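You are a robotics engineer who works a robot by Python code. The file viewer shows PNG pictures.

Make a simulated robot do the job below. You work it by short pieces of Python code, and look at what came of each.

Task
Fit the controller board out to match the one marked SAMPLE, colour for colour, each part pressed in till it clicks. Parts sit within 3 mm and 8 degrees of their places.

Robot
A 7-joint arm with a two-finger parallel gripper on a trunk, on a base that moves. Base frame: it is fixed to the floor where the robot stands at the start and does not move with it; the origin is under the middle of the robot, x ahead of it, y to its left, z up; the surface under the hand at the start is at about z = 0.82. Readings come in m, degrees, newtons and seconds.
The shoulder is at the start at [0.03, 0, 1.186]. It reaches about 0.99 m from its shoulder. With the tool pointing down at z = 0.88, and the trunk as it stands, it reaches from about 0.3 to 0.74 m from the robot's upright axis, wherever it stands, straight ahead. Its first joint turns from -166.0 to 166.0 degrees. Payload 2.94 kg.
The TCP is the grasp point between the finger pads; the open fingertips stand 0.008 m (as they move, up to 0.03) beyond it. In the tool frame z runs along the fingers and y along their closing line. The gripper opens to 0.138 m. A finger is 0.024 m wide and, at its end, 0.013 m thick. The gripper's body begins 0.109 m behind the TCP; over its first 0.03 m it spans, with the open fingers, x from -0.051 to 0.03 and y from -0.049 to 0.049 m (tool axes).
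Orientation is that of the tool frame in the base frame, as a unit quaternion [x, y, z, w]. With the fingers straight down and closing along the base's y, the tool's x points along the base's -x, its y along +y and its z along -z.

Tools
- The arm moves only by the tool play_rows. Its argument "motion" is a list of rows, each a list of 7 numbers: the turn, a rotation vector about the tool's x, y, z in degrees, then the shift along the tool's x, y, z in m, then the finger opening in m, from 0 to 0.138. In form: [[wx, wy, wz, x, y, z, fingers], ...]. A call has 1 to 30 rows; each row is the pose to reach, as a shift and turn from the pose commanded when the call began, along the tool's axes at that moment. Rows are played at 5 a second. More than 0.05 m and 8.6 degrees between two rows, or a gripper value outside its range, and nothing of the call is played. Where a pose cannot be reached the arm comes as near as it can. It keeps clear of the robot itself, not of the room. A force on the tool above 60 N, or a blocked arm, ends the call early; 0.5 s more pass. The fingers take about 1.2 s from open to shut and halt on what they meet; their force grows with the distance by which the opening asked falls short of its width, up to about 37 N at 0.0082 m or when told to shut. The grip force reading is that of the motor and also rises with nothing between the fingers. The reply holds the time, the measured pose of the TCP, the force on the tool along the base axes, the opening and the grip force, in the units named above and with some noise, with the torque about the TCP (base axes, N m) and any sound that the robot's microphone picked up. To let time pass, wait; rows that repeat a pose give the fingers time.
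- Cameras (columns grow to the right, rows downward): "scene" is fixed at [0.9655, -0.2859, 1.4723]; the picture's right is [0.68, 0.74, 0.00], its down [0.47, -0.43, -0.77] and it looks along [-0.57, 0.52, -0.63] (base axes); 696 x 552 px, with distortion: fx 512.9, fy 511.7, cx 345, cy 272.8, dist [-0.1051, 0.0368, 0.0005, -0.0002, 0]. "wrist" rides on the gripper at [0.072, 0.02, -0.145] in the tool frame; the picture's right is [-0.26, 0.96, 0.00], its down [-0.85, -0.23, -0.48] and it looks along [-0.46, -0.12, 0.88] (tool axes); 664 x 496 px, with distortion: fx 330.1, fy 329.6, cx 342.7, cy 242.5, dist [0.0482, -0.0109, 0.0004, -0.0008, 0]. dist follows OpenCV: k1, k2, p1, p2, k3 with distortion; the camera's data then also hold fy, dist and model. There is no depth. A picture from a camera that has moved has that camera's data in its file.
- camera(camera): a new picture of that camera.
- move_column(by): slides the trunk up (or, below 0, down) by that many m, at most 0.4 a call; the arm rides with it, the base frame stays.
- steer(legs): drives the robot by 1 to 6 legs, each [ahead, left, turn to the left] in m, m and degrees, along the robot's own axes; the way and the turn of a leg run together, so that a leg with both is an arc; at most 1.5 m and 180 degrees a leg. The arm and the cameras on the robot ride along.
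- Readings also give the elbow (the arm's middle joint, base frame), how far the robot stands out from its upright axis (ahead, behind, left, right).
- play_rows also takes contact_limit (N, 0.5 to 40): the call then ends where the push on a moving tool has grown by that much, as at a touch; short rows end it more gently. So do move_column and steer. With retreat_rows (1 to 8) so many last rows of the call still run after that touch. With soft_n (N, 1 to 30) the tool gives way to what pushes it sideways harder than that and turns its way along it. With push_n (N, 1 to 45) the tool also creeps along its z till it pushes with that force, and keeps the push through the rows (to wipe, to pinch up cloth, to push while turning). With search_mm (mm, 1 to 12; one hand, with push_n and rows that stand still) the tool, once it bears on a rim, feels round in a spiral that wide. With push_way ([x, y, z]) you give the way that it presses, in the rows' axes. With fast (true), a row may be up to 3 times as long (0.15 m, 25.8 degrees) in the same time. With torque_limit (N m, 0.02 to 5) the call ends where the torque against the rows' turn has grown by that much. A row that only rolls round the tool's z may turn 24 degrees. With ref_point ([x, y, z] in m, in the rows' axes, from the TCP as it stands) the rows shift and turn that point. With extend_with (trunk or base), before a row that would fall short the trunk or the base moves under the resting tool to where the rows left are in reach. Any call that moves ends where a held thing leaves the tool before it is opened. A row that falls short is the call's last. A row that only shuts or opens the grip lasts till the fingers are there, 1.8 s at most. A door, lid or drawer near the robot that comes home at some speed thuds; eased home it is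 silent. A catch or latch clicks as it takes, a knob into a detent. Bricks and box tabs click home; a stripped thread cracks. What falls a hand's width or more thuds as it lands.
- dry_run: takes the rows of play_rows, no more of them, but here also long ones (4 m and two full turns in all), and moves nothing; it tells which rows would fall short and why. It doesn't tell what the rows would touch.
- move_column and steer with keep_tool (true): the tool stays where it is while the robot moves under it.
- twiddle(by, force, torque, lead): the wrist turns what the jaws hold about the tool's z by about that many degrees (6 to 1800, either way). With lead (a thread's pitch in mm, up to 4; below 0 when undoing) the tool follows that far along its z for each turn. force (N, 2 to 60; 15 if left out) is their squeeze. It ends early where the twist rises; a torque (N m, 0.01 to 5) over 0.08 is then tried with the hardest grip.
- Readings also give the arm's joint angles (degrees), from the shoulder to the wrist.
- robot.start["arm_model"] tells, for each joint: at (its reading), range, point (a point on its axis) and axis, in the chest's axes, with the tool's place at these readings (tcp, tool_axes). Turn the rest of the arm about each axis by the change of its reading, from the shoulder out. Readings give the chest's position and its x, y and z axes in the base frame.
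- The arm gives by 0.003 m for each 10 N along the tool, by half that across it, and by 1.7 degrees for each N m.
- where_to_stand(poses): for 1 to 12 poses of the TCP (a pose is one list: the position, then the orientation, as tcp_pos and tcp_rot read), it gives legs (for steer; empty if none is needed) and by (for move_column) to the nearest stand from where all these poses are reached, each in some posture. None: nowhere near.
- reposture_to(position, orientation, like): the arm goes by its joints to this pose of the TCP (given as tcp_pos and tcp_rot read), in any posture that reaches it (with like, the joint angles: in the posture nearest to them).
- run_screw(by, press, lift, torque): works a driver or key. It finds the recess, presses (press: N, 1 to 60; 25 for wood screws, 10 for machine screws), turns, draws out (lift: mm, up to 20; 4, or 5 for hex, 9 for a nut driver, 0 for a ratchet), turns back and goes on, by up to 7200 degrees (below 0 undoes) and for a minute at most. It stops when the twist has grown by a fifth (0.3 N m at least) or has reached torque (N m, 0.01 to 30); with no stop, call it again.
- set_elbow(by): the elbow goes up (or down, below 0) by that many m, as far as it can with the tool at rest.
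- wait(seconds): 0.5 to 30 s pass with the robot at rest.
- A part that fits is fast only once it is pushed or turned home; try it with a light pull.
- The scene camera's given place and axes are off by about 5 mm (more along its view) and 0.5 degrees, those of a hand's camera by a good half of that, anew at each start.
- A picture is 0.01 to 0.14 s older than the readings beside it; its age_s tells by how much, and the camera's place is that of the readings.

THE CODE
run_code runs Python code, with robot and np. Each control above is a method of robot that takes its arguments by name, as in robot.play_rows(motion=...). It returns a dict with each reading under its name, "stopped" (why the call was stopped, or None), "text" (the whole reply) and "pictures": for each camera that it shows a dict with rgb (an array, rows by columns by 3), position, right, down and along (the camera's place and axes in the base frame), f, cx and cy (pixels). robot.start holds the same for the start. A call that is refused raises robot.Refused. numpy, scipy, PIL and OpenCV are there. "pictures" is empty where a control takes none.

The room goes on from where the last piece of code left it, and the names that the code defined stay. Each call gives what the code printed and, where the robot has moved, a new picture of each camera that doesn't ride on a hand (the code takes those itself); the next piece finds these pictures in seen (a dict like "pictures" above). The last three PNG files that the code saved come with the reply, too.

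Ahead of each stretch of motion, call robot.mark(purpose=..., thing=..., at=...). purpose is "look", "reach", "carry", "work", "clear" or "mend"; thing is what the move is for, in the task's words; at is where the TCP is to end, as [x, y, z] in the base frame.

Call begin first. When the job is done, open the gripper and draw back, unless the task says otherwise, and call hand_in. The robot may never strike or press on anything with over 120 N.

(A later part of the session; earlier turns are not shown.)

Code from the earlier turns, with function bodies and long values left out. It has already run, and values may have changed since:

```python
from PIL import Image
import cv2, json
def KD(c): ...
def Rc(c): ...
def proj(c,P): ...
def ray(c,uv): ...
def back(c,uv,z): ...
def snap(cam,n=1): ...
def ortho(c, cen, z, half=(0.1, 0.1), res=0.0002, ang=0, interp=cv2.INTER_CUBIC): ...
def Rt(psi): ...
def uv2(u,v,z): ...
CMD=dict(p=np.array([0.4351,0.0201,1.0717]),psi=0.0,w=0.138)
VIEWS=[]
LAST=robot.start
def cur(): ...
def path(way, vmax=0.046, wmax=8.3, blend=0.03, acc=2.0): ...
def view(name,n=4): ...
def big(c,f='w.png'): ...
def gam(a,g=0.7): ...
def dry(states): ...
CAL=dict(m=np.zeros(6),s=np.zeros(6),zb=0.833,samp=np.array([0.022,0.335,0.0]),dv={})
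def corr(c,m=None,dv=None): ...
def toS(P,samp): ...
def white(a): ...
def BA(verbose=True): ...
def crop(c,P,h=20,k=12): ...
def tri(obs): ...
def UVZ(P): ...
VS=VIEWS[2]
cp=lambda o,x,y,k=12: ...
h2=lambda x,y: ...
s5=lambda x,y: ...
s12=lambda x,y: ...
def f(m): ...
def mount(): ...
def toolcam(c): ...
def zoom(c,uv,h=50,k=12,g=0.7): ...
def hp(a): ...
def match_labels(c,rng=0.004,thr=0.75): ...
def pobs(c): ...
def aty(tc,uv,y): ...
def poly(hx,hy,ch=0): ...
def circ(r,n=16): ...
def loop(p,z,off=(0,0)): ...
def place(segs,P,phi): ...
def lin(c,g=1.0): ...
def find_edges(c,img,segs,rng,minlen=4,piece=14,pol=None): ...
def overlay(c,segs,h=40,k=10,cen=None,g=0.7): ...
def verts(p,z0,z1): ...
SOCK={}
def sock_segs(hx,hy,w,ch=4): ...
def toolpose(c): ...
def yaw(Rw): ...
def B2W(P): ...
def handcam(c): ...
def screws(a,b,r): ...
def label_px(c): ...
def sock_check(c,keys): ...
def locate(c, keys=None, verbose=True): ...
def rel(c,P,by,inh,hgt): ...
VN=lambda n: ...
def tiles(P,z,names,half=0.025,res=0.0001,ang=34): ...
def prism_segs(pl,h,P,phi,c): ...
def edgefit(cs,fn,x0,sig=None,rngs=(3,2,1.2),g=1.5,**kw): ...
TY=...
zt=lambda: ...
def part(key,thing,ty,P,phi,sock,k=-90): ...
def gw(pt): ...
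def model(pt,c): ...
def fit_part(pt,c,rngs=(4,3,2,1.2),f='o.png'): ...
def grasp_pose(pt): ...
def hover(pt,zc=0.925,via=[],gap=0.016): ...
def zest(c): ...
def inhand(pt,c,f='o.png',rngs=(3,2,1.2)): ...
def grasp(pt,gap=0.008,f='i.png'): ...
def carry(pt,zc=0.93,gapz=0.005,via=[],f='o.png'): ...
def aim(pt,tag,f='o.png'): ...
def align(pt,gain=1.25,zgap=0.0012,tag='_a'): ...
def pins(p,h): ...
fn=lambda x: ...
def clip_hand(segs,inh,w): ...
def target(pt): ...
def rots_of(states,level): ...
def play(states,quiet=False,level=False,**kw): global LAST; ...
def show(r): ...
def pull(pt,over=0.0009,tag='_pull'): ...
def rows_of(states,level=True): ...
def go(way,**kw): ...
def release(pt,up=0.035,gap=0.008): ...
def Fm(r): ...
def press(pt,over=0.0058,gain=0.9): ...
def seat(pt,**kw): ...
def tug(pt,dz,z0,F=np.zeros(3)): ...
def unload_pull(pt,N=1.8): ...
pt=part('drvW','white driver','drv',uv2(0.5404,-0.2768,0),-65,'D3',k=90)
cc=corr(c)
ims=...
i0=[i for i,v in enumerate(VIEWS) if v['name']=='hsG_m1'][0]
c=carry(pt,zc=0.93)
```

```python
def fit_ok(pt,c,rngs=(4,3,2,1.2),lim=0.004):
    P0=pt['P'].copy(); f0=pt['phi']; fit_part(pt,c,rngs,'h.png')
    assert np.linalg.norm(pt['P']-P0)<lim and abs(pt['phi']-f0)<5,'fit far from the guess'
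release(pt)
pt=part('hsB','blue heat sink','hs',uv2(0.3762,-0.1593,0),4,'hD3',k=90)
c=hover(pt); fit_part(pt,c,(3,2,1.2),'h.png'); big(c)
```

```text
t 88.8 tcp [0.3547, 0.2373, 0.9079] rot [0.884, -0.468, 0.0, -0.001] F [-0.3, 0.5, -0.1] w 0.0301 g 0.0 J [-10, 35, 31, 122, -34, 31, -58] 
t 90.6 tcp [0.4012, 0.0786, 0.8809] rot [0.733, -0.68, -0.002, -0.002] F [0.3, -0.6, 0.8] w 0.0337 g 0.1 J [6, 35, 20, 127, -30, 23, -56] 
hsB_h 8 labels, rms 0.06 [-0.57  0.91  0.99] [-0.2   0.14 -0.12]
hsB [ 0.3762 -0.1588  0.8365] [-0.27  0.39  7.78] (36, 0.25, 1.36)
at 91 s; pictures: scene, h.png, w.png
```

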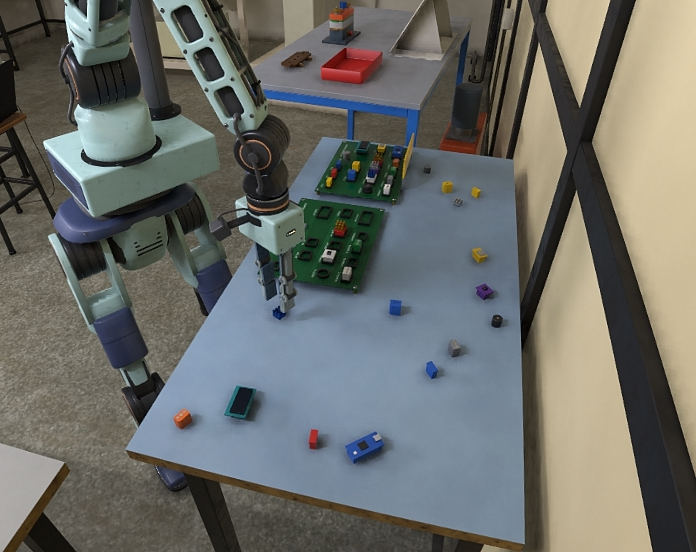

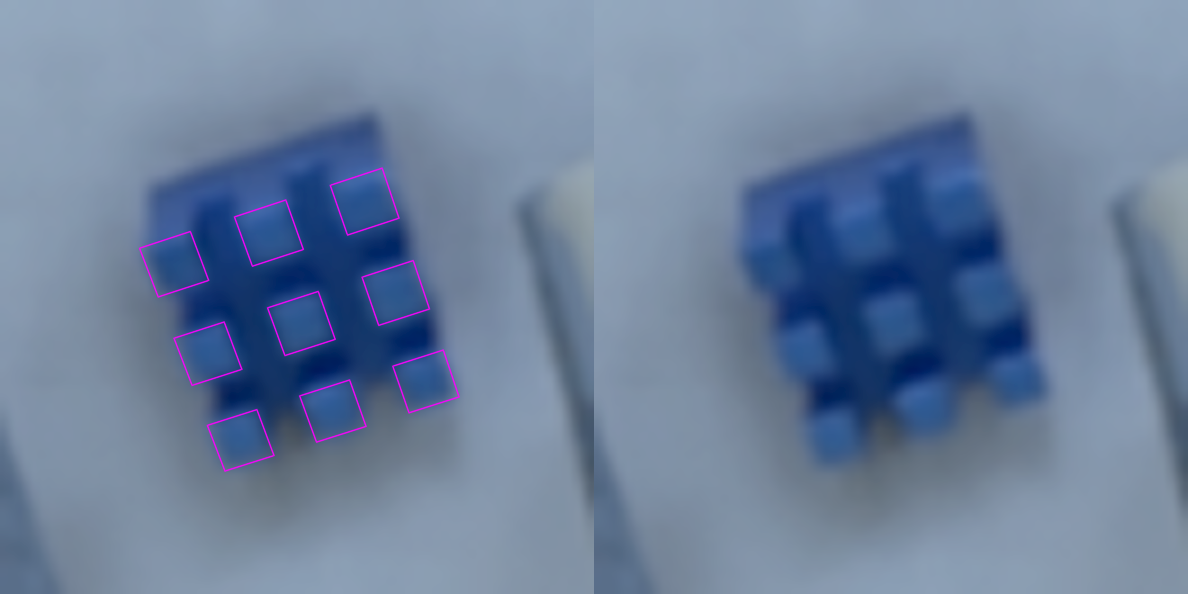

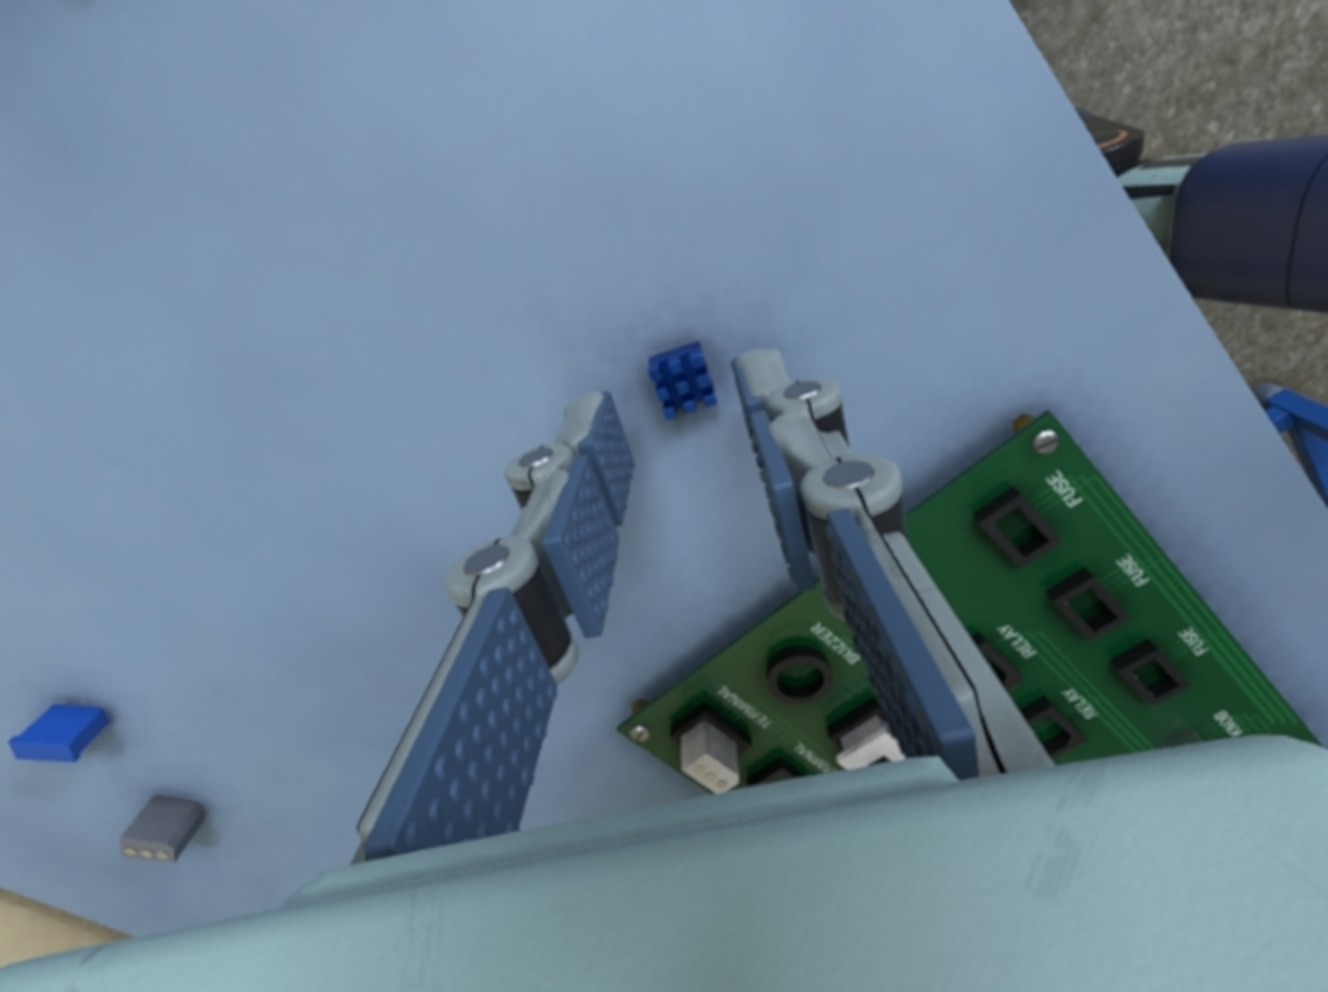

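```python
def zest(c):
    z=toolpose(c)[0][2]; m=np.mean([z,c['read']['tcp_pos'][2],c['cmd'][2]])
    return (2*z+m)/3 if len(c.get('obs',[]))>=4 else m-0.0002
grasp(pt)
c=carry(pt,zc=0.93)
```

```text
t 91.9 tcp [0.4015, 0.0785, 0.8529] rot [0.755, -0.656, -0.002, -0.002] F [-0.8, 0.2, -0.4] w 0.0257 g 0.1 J [4, 39, 18, 126, -34, 20, -56] 
t 92.6 tcp [0.4014, 0.0785, 0.8529] rot [0.755, -0.656, -0.002, -0.002] F [0.1, -0.18, -0.02] w 0.0172 g 37.3 J [4, 39, 18, 126, -34, 20, -56] 
hsB_c 6 labels, rms 0.08 [ 0.25 -0.08  0.89] [-0.06  0.03  0.03]
z 0.8524 0.8529 0.8527 x guess -1.6
in hand [ -1.58   0.09 -16.02 -89.88] (22, 0.15, 1.41)
t 94.8 tcp [0.3533, 0.2401, 0.8921] rot [0.883, -0.469, -0.001, 0.0] F [-0.2, 0.1, 0.1] w 0.0172 g 37.0 J [-12, 37, 29, 122, -36, 29, -56] 
hsB_s 13 labels, rms 0.06 [0.36 0.03 0.14] [-0.22  0.08 -0.01]
tool-cmd [ 0.9  2.1 -0.1] read-cmd [ 0.7 -0.4 -0.2] bottom-socket [0.96 2.11 4.93] yaw 0.1 tilt [0.06 0.1 ]
at 95 s; pictures: scene, i.png, o.png
```

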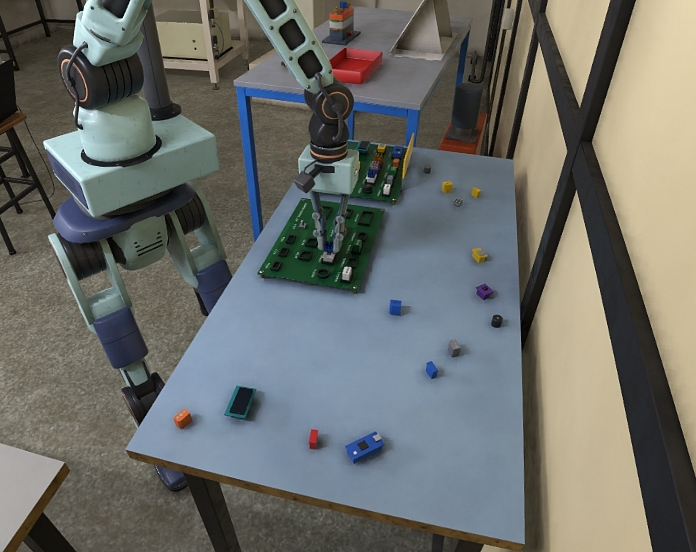

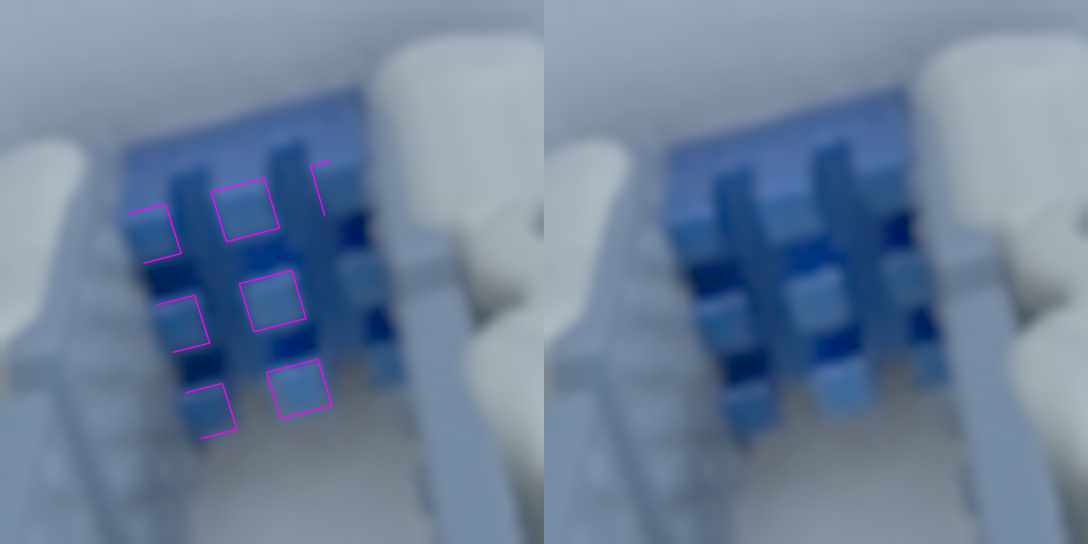

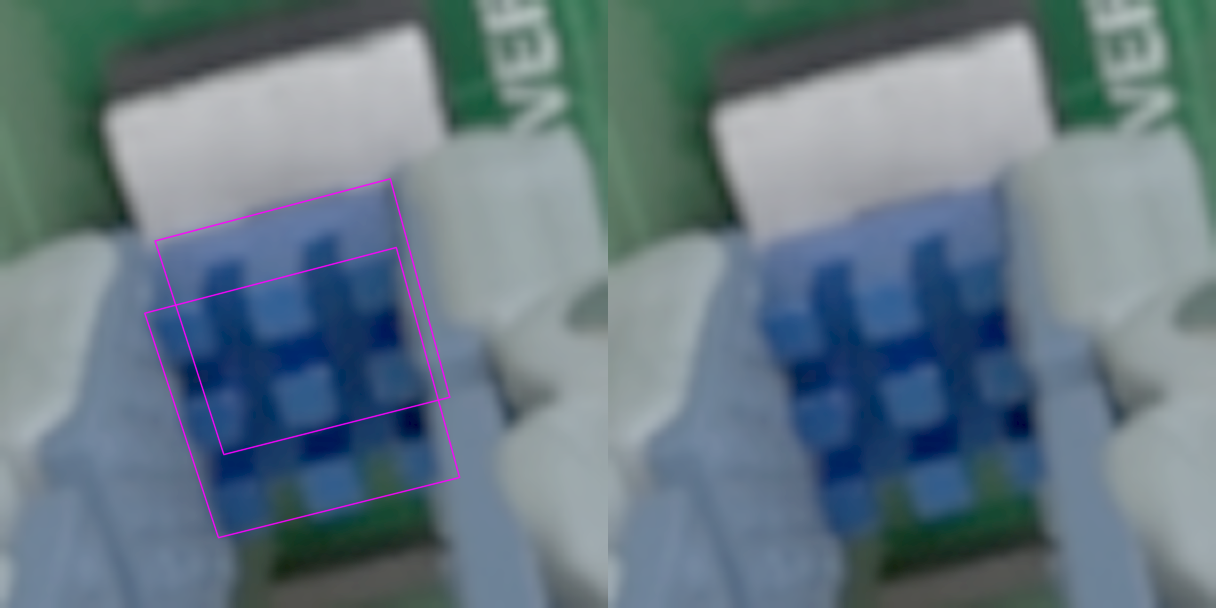

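```python
def seat(pt,N=1.5,**kw):
    r=press(pt,**kw); pt['ok']=False
    if r.get('heard')=='snap' and not r['stopped']: r=unload_pull(pt,N)
    print('OK' if pt['ok'] else 'NOT OK'); return r
r=seat(pt,N=1.0)
# processor and fuse models
Pm=uv2(0.5805,-0.3905,0.8405)
def mcu_segs(x): return np.r_[loop(poly(x[0],x[1]),0),loop(poly(5.5,5.5),1,(x[2],x[3]))]
Pq,by=B2W(SOCK['mcu']['P']); Pq=toS(Pq,CAL['samp']); ims=[]
for h in (16,17,18):
    Pq[2]=CAL['zb']+h*1e-3; ims.append(np.ascontiguousarray(gam(ortho(corr(VS),Pq,Pq[2],(0.04,0.02),0.00016,34))))
row1=np.hstack(ims); rows=[row1]
for k,hs in [('disp',(17,19,21)),('rad',(15,17,19)),('F2',(18,20,22)),('buz',(14,16,18))]:
    Pq,by=B2W(SOCK[k]['P']); Pq=toS(Pq,CAL['samp']); rows.append(np.hstack([gam(ortho(corr(VS),Pq,CAL['zb']+h*1e-3,(0.04,0.02),0.00016,34)) for h in hs]))
im=np.ascontiguousarray(np.vstack(rows))
for i in range(5):
    for j in range(3): cv2.drawMarker(im,(250+500*j,125+250*i),(255,0,255),0,20,1)
Image.fromarray(im).save('o.png')
```

```text
t 96.9 tcp [0.3523, 0.2388, 0.8835] rot [0.883, -0.469, 0.001, -0.002] F [-1.11, -1.33, 19.07] w 0.0172 g 37.3 J [-13, 38, 28, 122, -37, 28, -55] heard: snap
hsB_p 13 labels, rms 0.08 [-0.85  0.35  0.63] [-0.1  -0.07 -0.02]
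tool-cmd [0.9 1.9 6. ] read-cmd [-0.   1.   5.9] bottom-socket [ 0.1   0.07 -3.72] yaw 0.13 tilt [0.17 0.09]
t 98.2 tcp [0.3523, 0.2387, 0.8835] rot [0.883, -0.469, 0.0, -0.001] F [-0.24, -0.47, 2.51] w 0.0172 g 36.6 J [-13, 38, 28, 122, -37, 28, -55] 
t 99.3 tcp [0.3524, 0.2387, 0.8835] rot [0.883, -0.47, -0.001, -0.001] F [0.15, 0.38, -3.4] w 0.0172 g 36.7 J [-13, 38, 28, 122, -37, 28, -55] 
hsB_pull51 13 labels, rms 0.07 [-0.92  0.38  0.76] [-0.1  -0.05 -0.01]
tool-cmd [ 1.   1.9 -1.8] read-cmd [ 0.1  0.9 -1.8] bottom-socket [ 0.1  -0.03 -3.8 ] yaw 0.09 tilt [0.03 0.07]
PULL force [ 0.15  0.38 -3.4 ] rose mm -0.09 None
OK
at 99 s; pictures: scene, p.png, o.png
```

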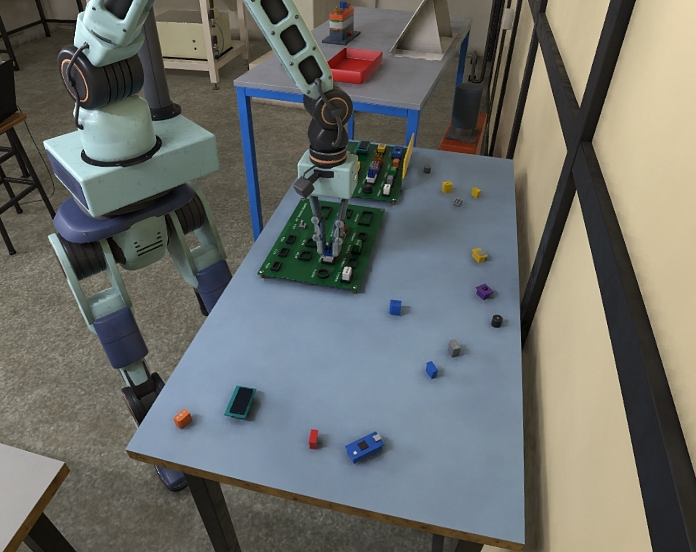

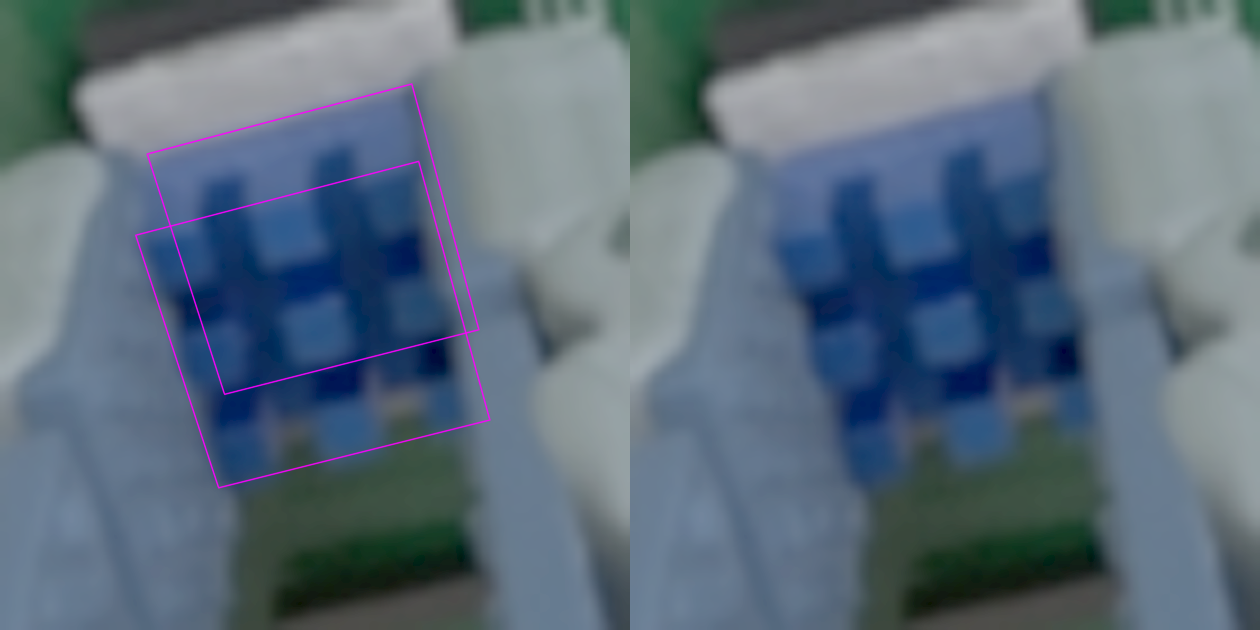

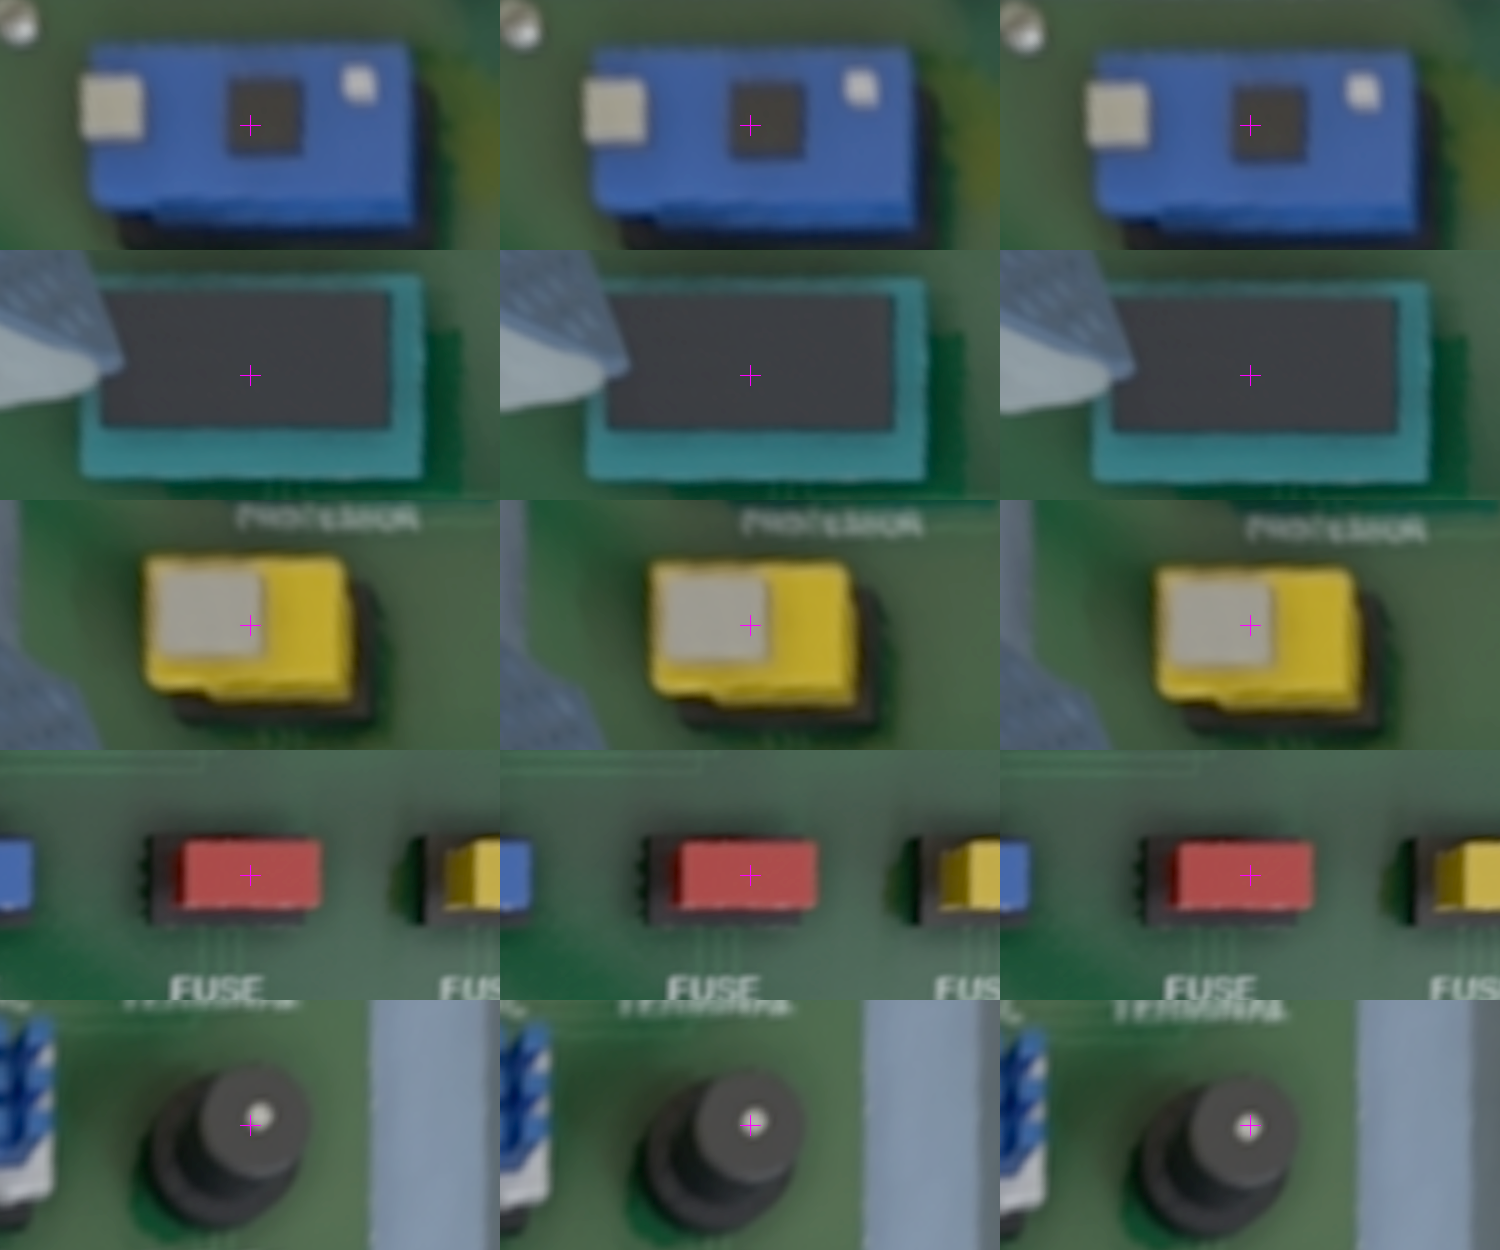

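```python
for k,hx,hy,h in [('mcu',12,25.5,17),('disp',16.5,27.5,17),('rad',10,16,17),('F2',5.3,10.8,19),('F3',5.3,10.8,19),('buz',9,0,16),('R1',8,10,23),('R2',8,10,23),('T1',6.5,10.5,21)]:
    Pq,by=B2W(SOCK[k]['P']); Pq=toS(Pq,CAL['samp']); Pq[2]=CAL['zb']
    fn=lambda x: place(loop(poly(x[0],x[1],4.3 if k[0] in 'RT' else 0) if hy else circ(x[0],10),x[2]),Pq,by)
    x,q=edgefit(corr(VS),fn,[hx,hy,h],rngs=(1.5,1.2,1),minlen=3); print(k,x.round(2),q)
TY['mcu']=dict(pl=poly(12,25.5),h=17,d=7,prism=False,foot=poly(10,24,4.5))
TY['disp']=dict(pl=poly(16.5,27.5),h=17,d=7,prism=False,foot=poly(10,20,4.5))
TY['rad']=dict(pl=poly(10,16),h=17,d=7,prism=False,foot=poly(8,14,4.5))
TY['fuse']=dict(pl=poly(5.3,10.8),h=19,d=9,prism=False,foot=poly(4.5,9.5))
release(pt)
pt=part('mcu','processor','mcu',uv2(0.580,-0.3905,0),-14,'mcu',k=90)
c=hover(pt,zc=0.93); fit_part(pt,c,f='h.png'); big(c)
```

```text
mcu [12.19 25.67 16.78] (12, 0.11, 1.05)
disp [16.23 27.25 16.32] (14, 0.08, 0.18)
rad [ 9.67 15.5  16.74] (10, 0.05, 0.97)
F2 [ 5.14 10.54 19.29] (6, 0.02, 0.1)
F3 [ 5.19 10.52 19.62] (6, 0.02, 0.06)
buz [ 9.03  0.   16.49] (10, 0.2, 0.51)
R1 [ 8.15 10.18 23.77] (8, 0.07, 0.21)
R2 [ 8.18  9.98 23.48] (8, 0.05, 0.11)
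T1 [ 6.63 11.12 20.97] (6, 0.07, 0.73)
t 100.7 tcp [0.3534, 0.2382, 0.9193] rot [0.883, -0.47, -0.001, -0.001] F [-0.6, 0.2, 0.3] w 0.0251 g 0.1 J [-9, 33, 32, 123, -33, 33, -59] 
t 103.7 tcp [0.702, 0.0006, 0.8844] rot [-0.616, 0.788, 0.002, 0.001] F [0.0, -0.1, 0.4] w 0.0386 g 0.1 J [9, 69, 22, 51, -22, 63, -66] 
mcu [ 0.5802 -0.3913  0.8398] [  0.63  -0.59 -14.08] (18, 0.1, 1.02)
at 104 s; pictures: scene, h.png, w.png
```

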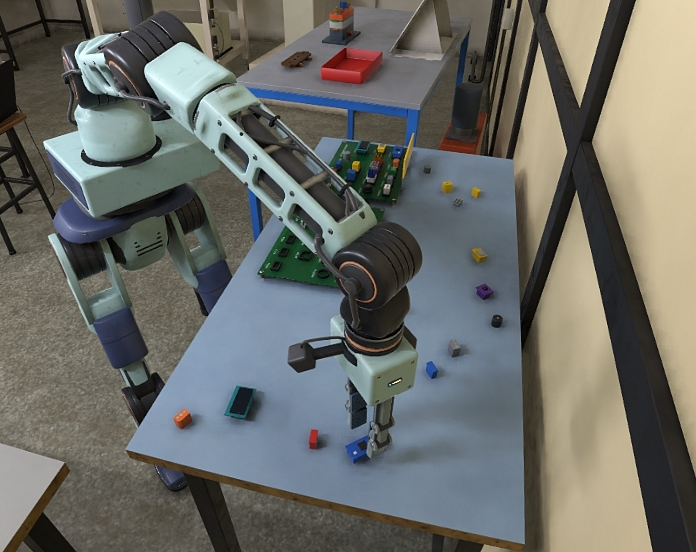

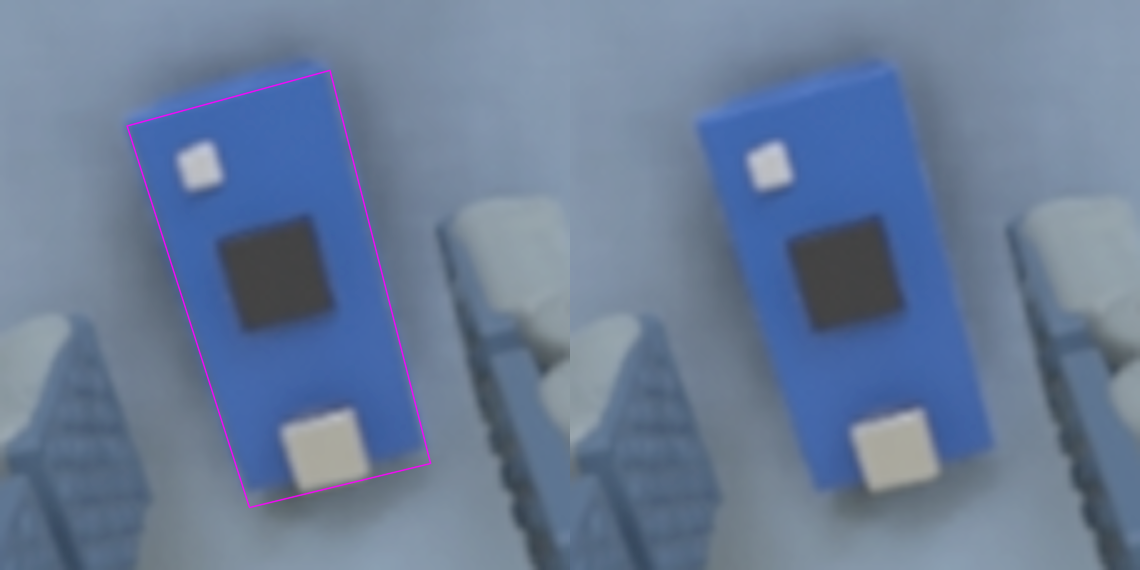

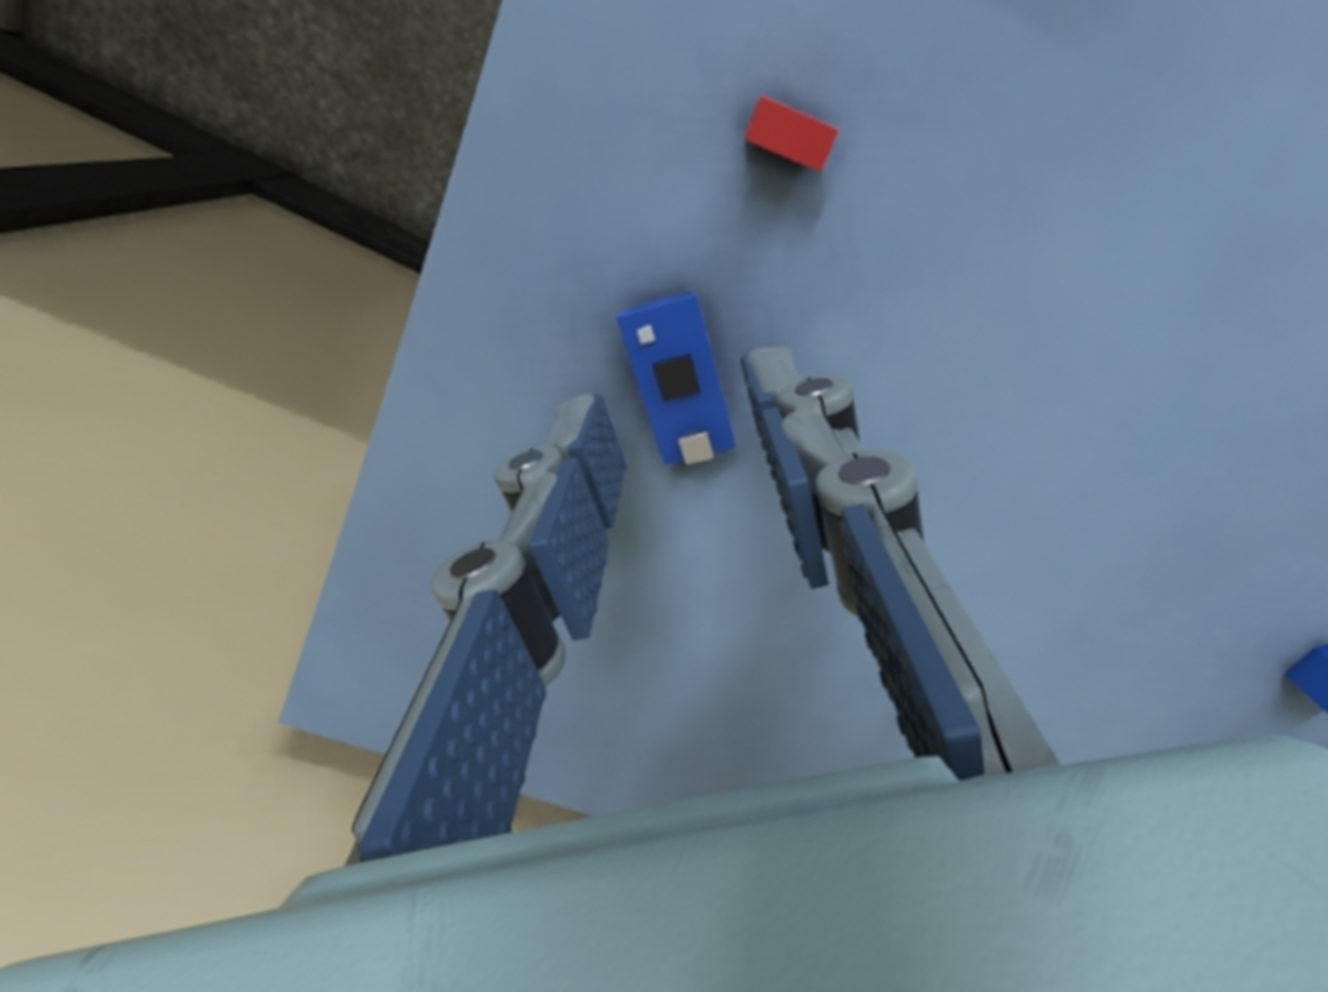

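```python
def seg(a,b,z=0): return np.array([[[a[0],a[1],z],[b[0],b[1],z]]])*1e-3
TY['mcu'].update(h=16.8,only=np.r_[loop(poly(12,25.5),0)[[0,2]],seg((12,25.5),(6.5,25.5)),seg((-12,25.5),(-6.5,25.5)),loop(poly(6,6),1.2,(0,-3))[[0,2,3]],seg((6,-9),(-6,-9))])
TY['disp'].update(pl=poly(16,27),h=16.6); TY['rad'].update(pl=poly(9.5,15.5),h=16.8); TY['fuse'].update(pl=poly(5,10.5),h=19.3); TY['relay']['h']=23.3
fit_part(pt,c,(4,3,2,1.2),'h.png')
grasp(pt)
c=carry(pt,zc=0.935)
```

```text
mcu [ 0.5793 -0.3922  0.8398] [ -0.25  -1.15 -14.07] (18, 0.19, 1.34)
t 105.0 tcp [0.6993, -0.0006, 0.8581] rot [-0.616, 0.788, 0.001, 0.001] F [-0.4, -0.4, -1.1] w 0.0332 g 0.1 J [9, 71, 21, 50, -23, 61, -67] 
t 105.7 tcp [0.6994, -0.0005, 0.8582] rot [-0.616, 0.788, 0.001, 0.001] F [0.15, -0.12, 0.2] w 0.0241 g 36.8 J [9, 71, 21, 50, -23, 61, -66] 
z 0.8583 0.8582 0.859 x guess -1.41
in hand [-8.000e-02  2.100e-01 -1.848e+01 -9.025e+01] (12, 0.14, 1.25)
t 109.6 tcp [0.2961, 0.3972, 0.8839] rot [0.884, -0.467, -0.002, 0.0] F [0.4, 0.3, -0.3] w 0.0241 g 36.7 J [-33, 46, 30, 107, -36, 37, -40] 
mcu_s 7 labels, rms 0.05 [-0.32  1.83 -2.09] [-0.02  0.04  0.04]
tool-cmd [0.6 1.6 3.1] read-cmd [-0.  -0.4  1.2] bottom-socket [0.56 1.81 8.07] yaw 0.06 tilt [-0.06  0.29]
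at 110 s; pictures: scene, h.png, i.png, o.png
```

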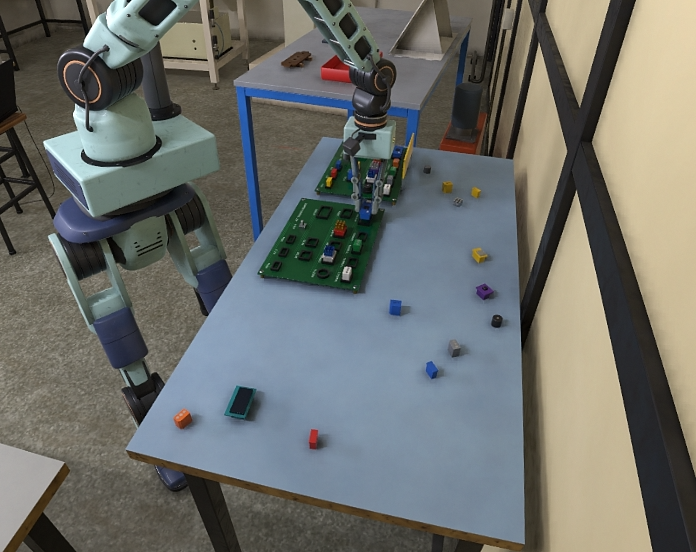

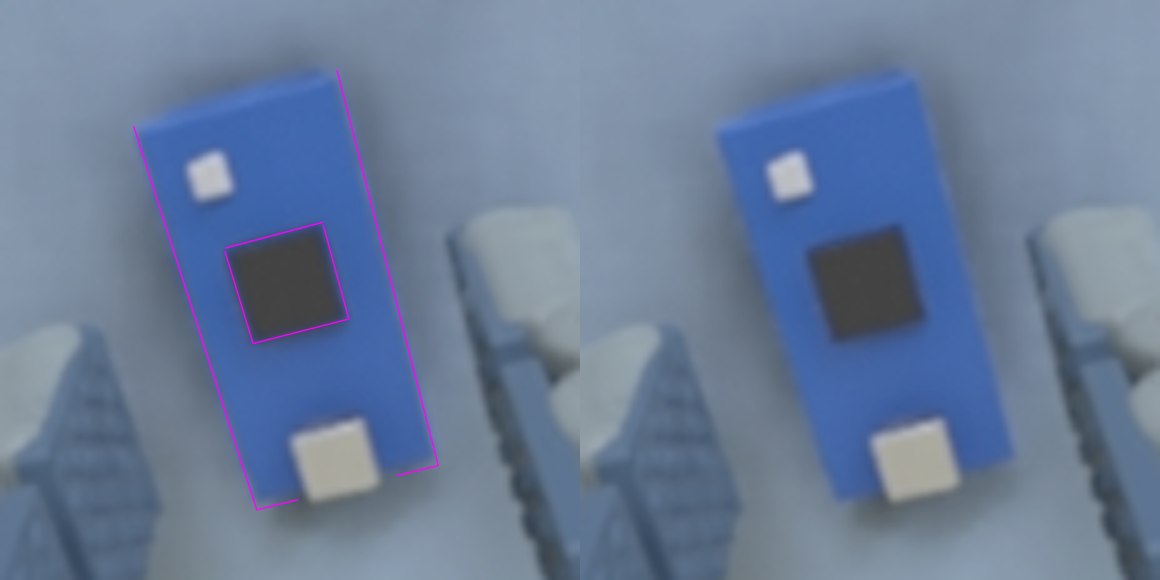

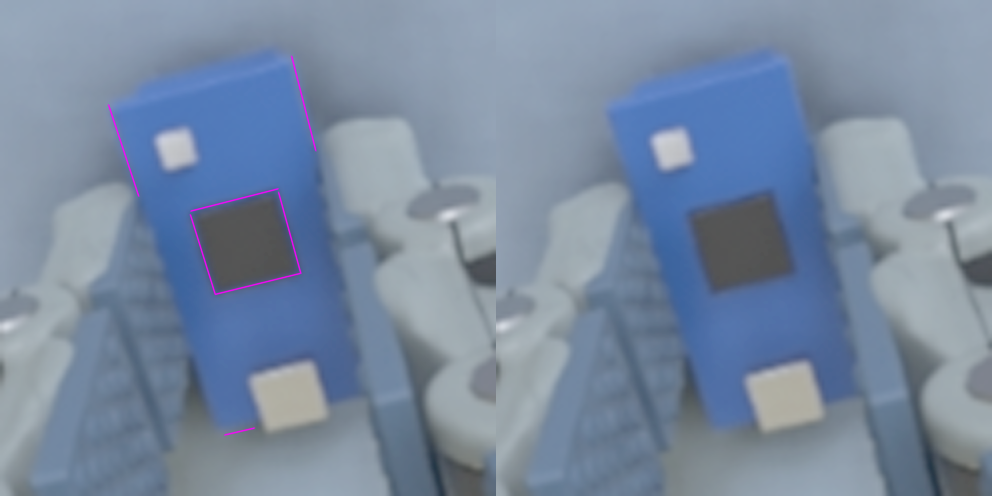

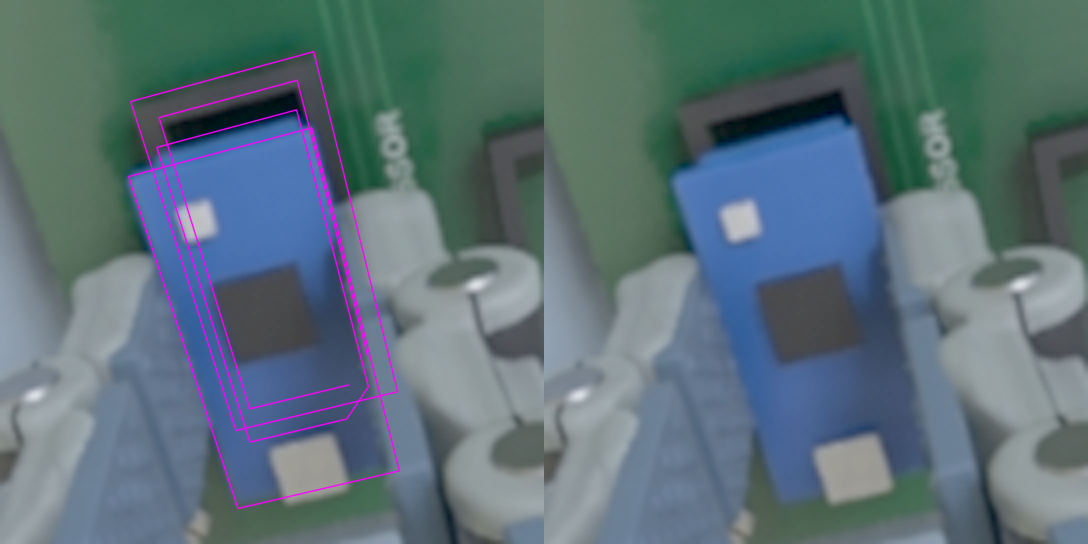

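```python
SOCK['mcu']['hy']=23.2; TY['mcu'].update(foot=poly(10,23,4.5),pl=poly(12,25)); pt['inh'][0]-=0.2; pt['inh'][3]=-90.1
c=aim(pt,'_s2'); sock_check(c,['T1','D2'])
r=seat(pt)
```

```text
mcu_s2 7 labels, rms 0.05 [-0.31  1.84 -2.09] [-0.02  0.04  0.04]
tool-cmd [0.6 1.6 3.1] read-cmd [-0.  -0.4  1.2] bottom-socket [0.56 1.59 8.09] yaw 0.22 tilt [-0.06  0.29]
   T1 [ 0.19 -0.1  -0.23] (24, 0.08, 0.28)
Traceback (most recent call last):
  File "code56", line 3, in <module>
    c=aim(pt,'_s2'); sock_check(c,['T1','D2'])
                     ~~~~~~~~~~^^^^^^^^^^^^^^^
  File "code20", line 9, in sock_check
    x,q=edgefit(cc,fn,[0,0,0],sig=[2,2,1],rngs=(1.5,1.2,1),g=1.5); print('  ',k,x.round(2),q); out.append(x)
        ~~~~~~~^^^^^^^^^^^^^^^^^^^^^^^^^^^^^^^^^^^^^^^^^^^^^^^^^^
  File "code26", line 15, in edgefit
    r=f(dx); J=np.array([(f(dx+1e-3*e)-r)/1e-3 for e in np.eye(len(dx))]).T
  File "code26", line 13, in f
    return np.concatenate(r)
           ~~~~~~~~~~~~~~^^^
ValueError: need at least one array to concatenate
at 110 s; pictures: o.png
```

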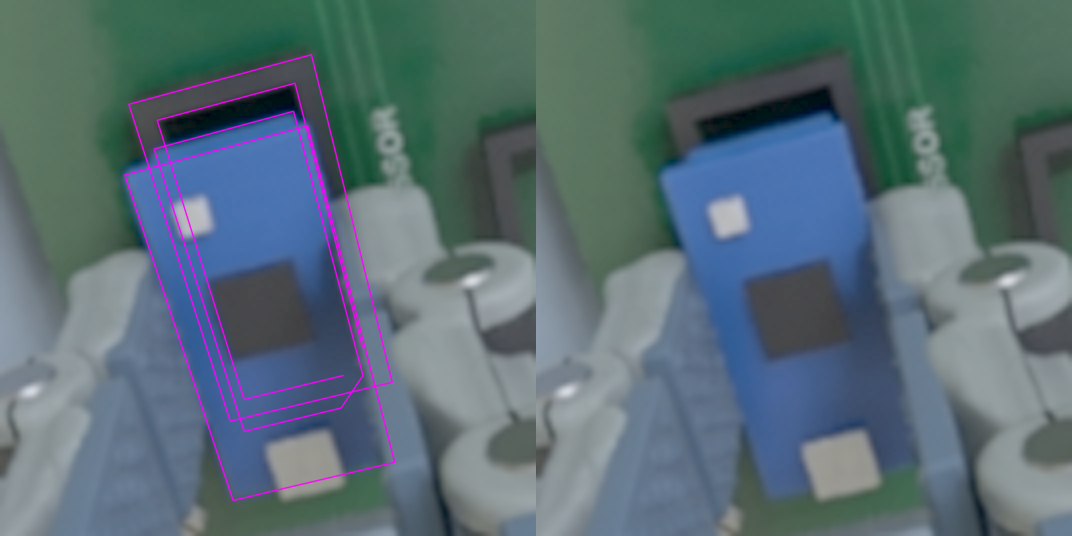

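```python
def press(pt,over=0.0054,gain=0.9):
    assert np.linalg.norm(pt['d'][:2])<0.0035 and len(VIEWS[-1]['obs'])>=3
    dep=TY[pt['ty']].get('dep',5.8)*1e-3; e=toolpose(VIEWS[-1])[0][2]-CMD['p'][2]
    s=cur(); s[:2]-=gain*pt['d'][:2]; s[3]-=pt['dy'] if abs(pt['dy'])>0.25 else 0; zr=s[2]-pt['d'][2]; zs=zr-dep
    robot.mark(purpose='work',thing=pt['thing'],at=[float(s[0]),float(s[1]),float(zs)])
    zz=[zr+pt['d'][2]*0.7,zr+pt['d'][2]*0.3]+list(np.linspace(zr+max(e,0),zs+0.7*e-over,7)[1:])
    st=[np.r_[s[:2],z,s[3:]] for z in zz]
    r=play(st+[st[-1]]*2,contact_limit=26); aim(pt,'_p','p.png'); return r
r=seat(pt,N=1.2)
```

```text
t 111.8 tcp [0.2959, 0.396, 0.8711] rot [0.884, -0.467, -0.001, -0.001] F [-1.01, -2.39, 17.24] w 0.0241 g 36.9 J [-33, 47, 29, 106, -37, 36, -39] heard: snap
mcu_p 8 labels, rms 0.06 [ 0.6  -0.12 -0.16] [-0.01  0.02 -0.01]
tool-cmd [0.4 1.2 6.9] read-cmd [-0.4  0.2  5.6] bottom-socket [ 0.03 -0.29 -5.22] yaw 0.18 tilt [0.14 0.19]
t 113.1 tcp [0.2959, 0.396, 0.8711] rot [0.884, -0.467, -0.001, -0.001] F [0.3, -0.49, 2.43] w 0.0241 g 36.7 J [-33, 47, 29, 107, -37, 36, -39] 
t 114.2 tcp [0.2959, 0.396, 0.8711] rot [0.884, -0.467, -0.001, -0.001] F [0.14, -0.11, -0.01] w 0.0241 g 36.8 J [-33, 47, 29, 107, -37, 36, -39] 
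mcu_pull57 8 labels, rms 0.06 [ 0.67 -0.14 -0.11] [-0.01  0.01 -0.02]
tool-cmd [ 0.4  1.3 -0.2] read-cmd [-0.4  0.2 -1.6] bottom-socket [-0.01 -0.31 -5.22] yaw 0.19 tilt [0.09 0.2 ]
PULL force [ 0.14 -0.11 -0.01] rose mm 0.01 None
t 115.1 tcp [0.2959, 0.396, 0.8711] rot [0.884, -0.467, -0.001, -0.001] F [0.18, -0.15, -0.1] w 0.0241 g 36.5 J [-33, 47, 29, 107, -37, 36, -39] 
mcu_pull58 8 labels, rms 0.06 [ 0.65 -0.14 -0.11] [-0.01  0.01 -0.02]
tool-cmd [ 0.4  1.2 -0.8] read-cmd [-0.4  0.2 -2.1] bottom-socket [-0.04 -0.33 -5.24] yaw 0.19 tilt [0.08 0.2 ]
PULL force [ 0.18 -0.15 -0.1 ] rose mm -0.01 None
NOT OK
at 115 s; pictures: scene, p.png
```

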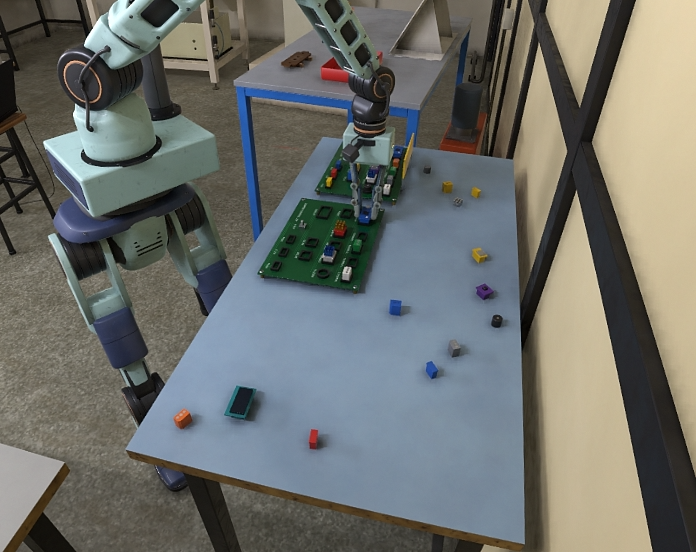

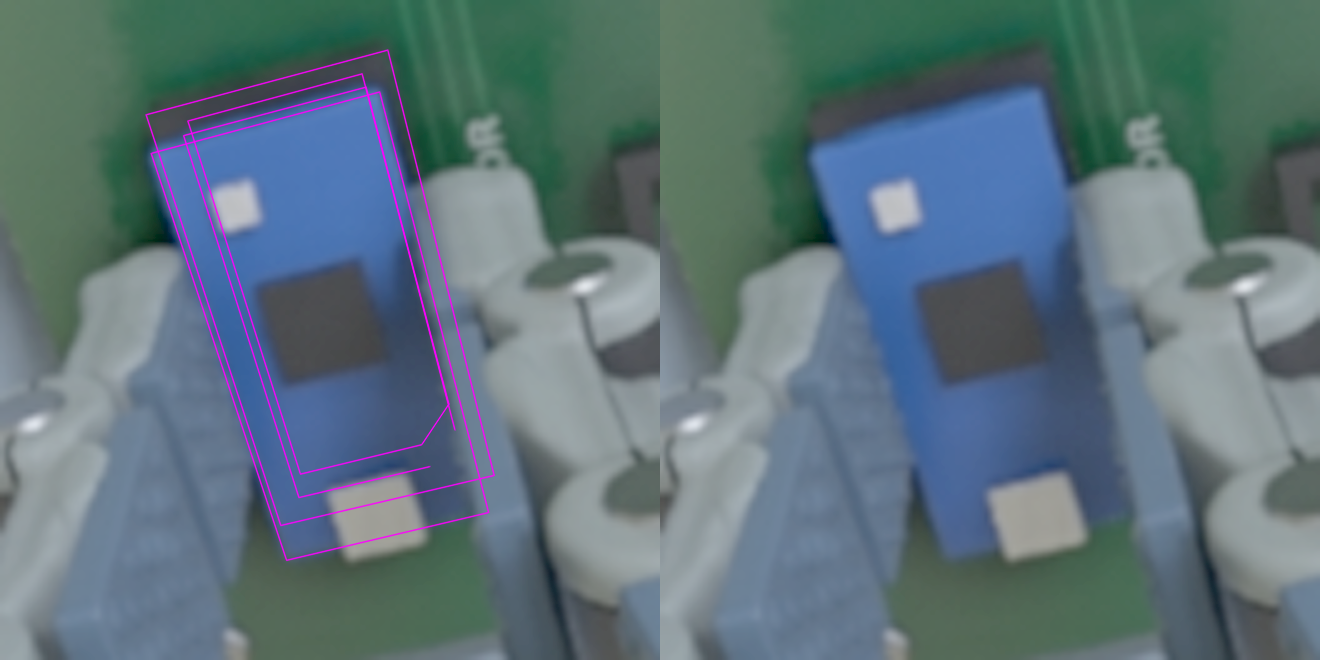

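```python
r=tug(pt,0.0007,pt['d'][2])
if pt['ok']:
    release(pt)
    pt=part('relayB','blue relay','relay',uv2(0.5755,-0.1015,0),128,'R2',k=-90)
    c=hover(pt,zc=0.93); fit_part(pt,c,f='h.png'); big(c)
```

```text
t 116.0 tcp [0.2959, 0.396, 0.8711] rot [0.884, -0.467, -0.001, 0.0] F [-0.32, -0.07, -3.18] w 0.0241 g 36.7 J [-33, 47, 29, 107, -37, 36, -39] 
mcu_pull59 8 labels, rms 0.06 [ 0.61 -0.11 -0.11] [-0.01  0.01 -0.02]
tool-cmd [ 0.4  1.2 -1.5] read-cmd [-0.4  0.2 -2.8] bottom-socket [-0.06 -0.34 -5.26] yaw 0.2 tilt [0.07 0.19]
PULL force [-0.32 -0.07 -3.18] rose mm -0.02 None
t 117.5 tcp [0.2959, 0.3955, 0.9084] rot [0.884, -0.467, -0.001, -0.001] F [0.8, -0.6, -0.1] w 0.0315 g 0.1 J [-31, 43, 32, 107, -34, 40, -41] 
t 120.6 tcp [0.5362, 0.2375, 0.8913] rot [-0.326, 0.945, 0.0, -0.001] F [0.3, 0.2, 0.1] w 0.0315 g 0.1 J [-17, 50, 12, 88, -13, 44, -4] 
relayB [ 0.5756 -0.1034  0.8461] [  1.16  -1.55 128.27] (13, 0.38, 1.53)
at 121 s; pictures: scene, h.png, w.png
```

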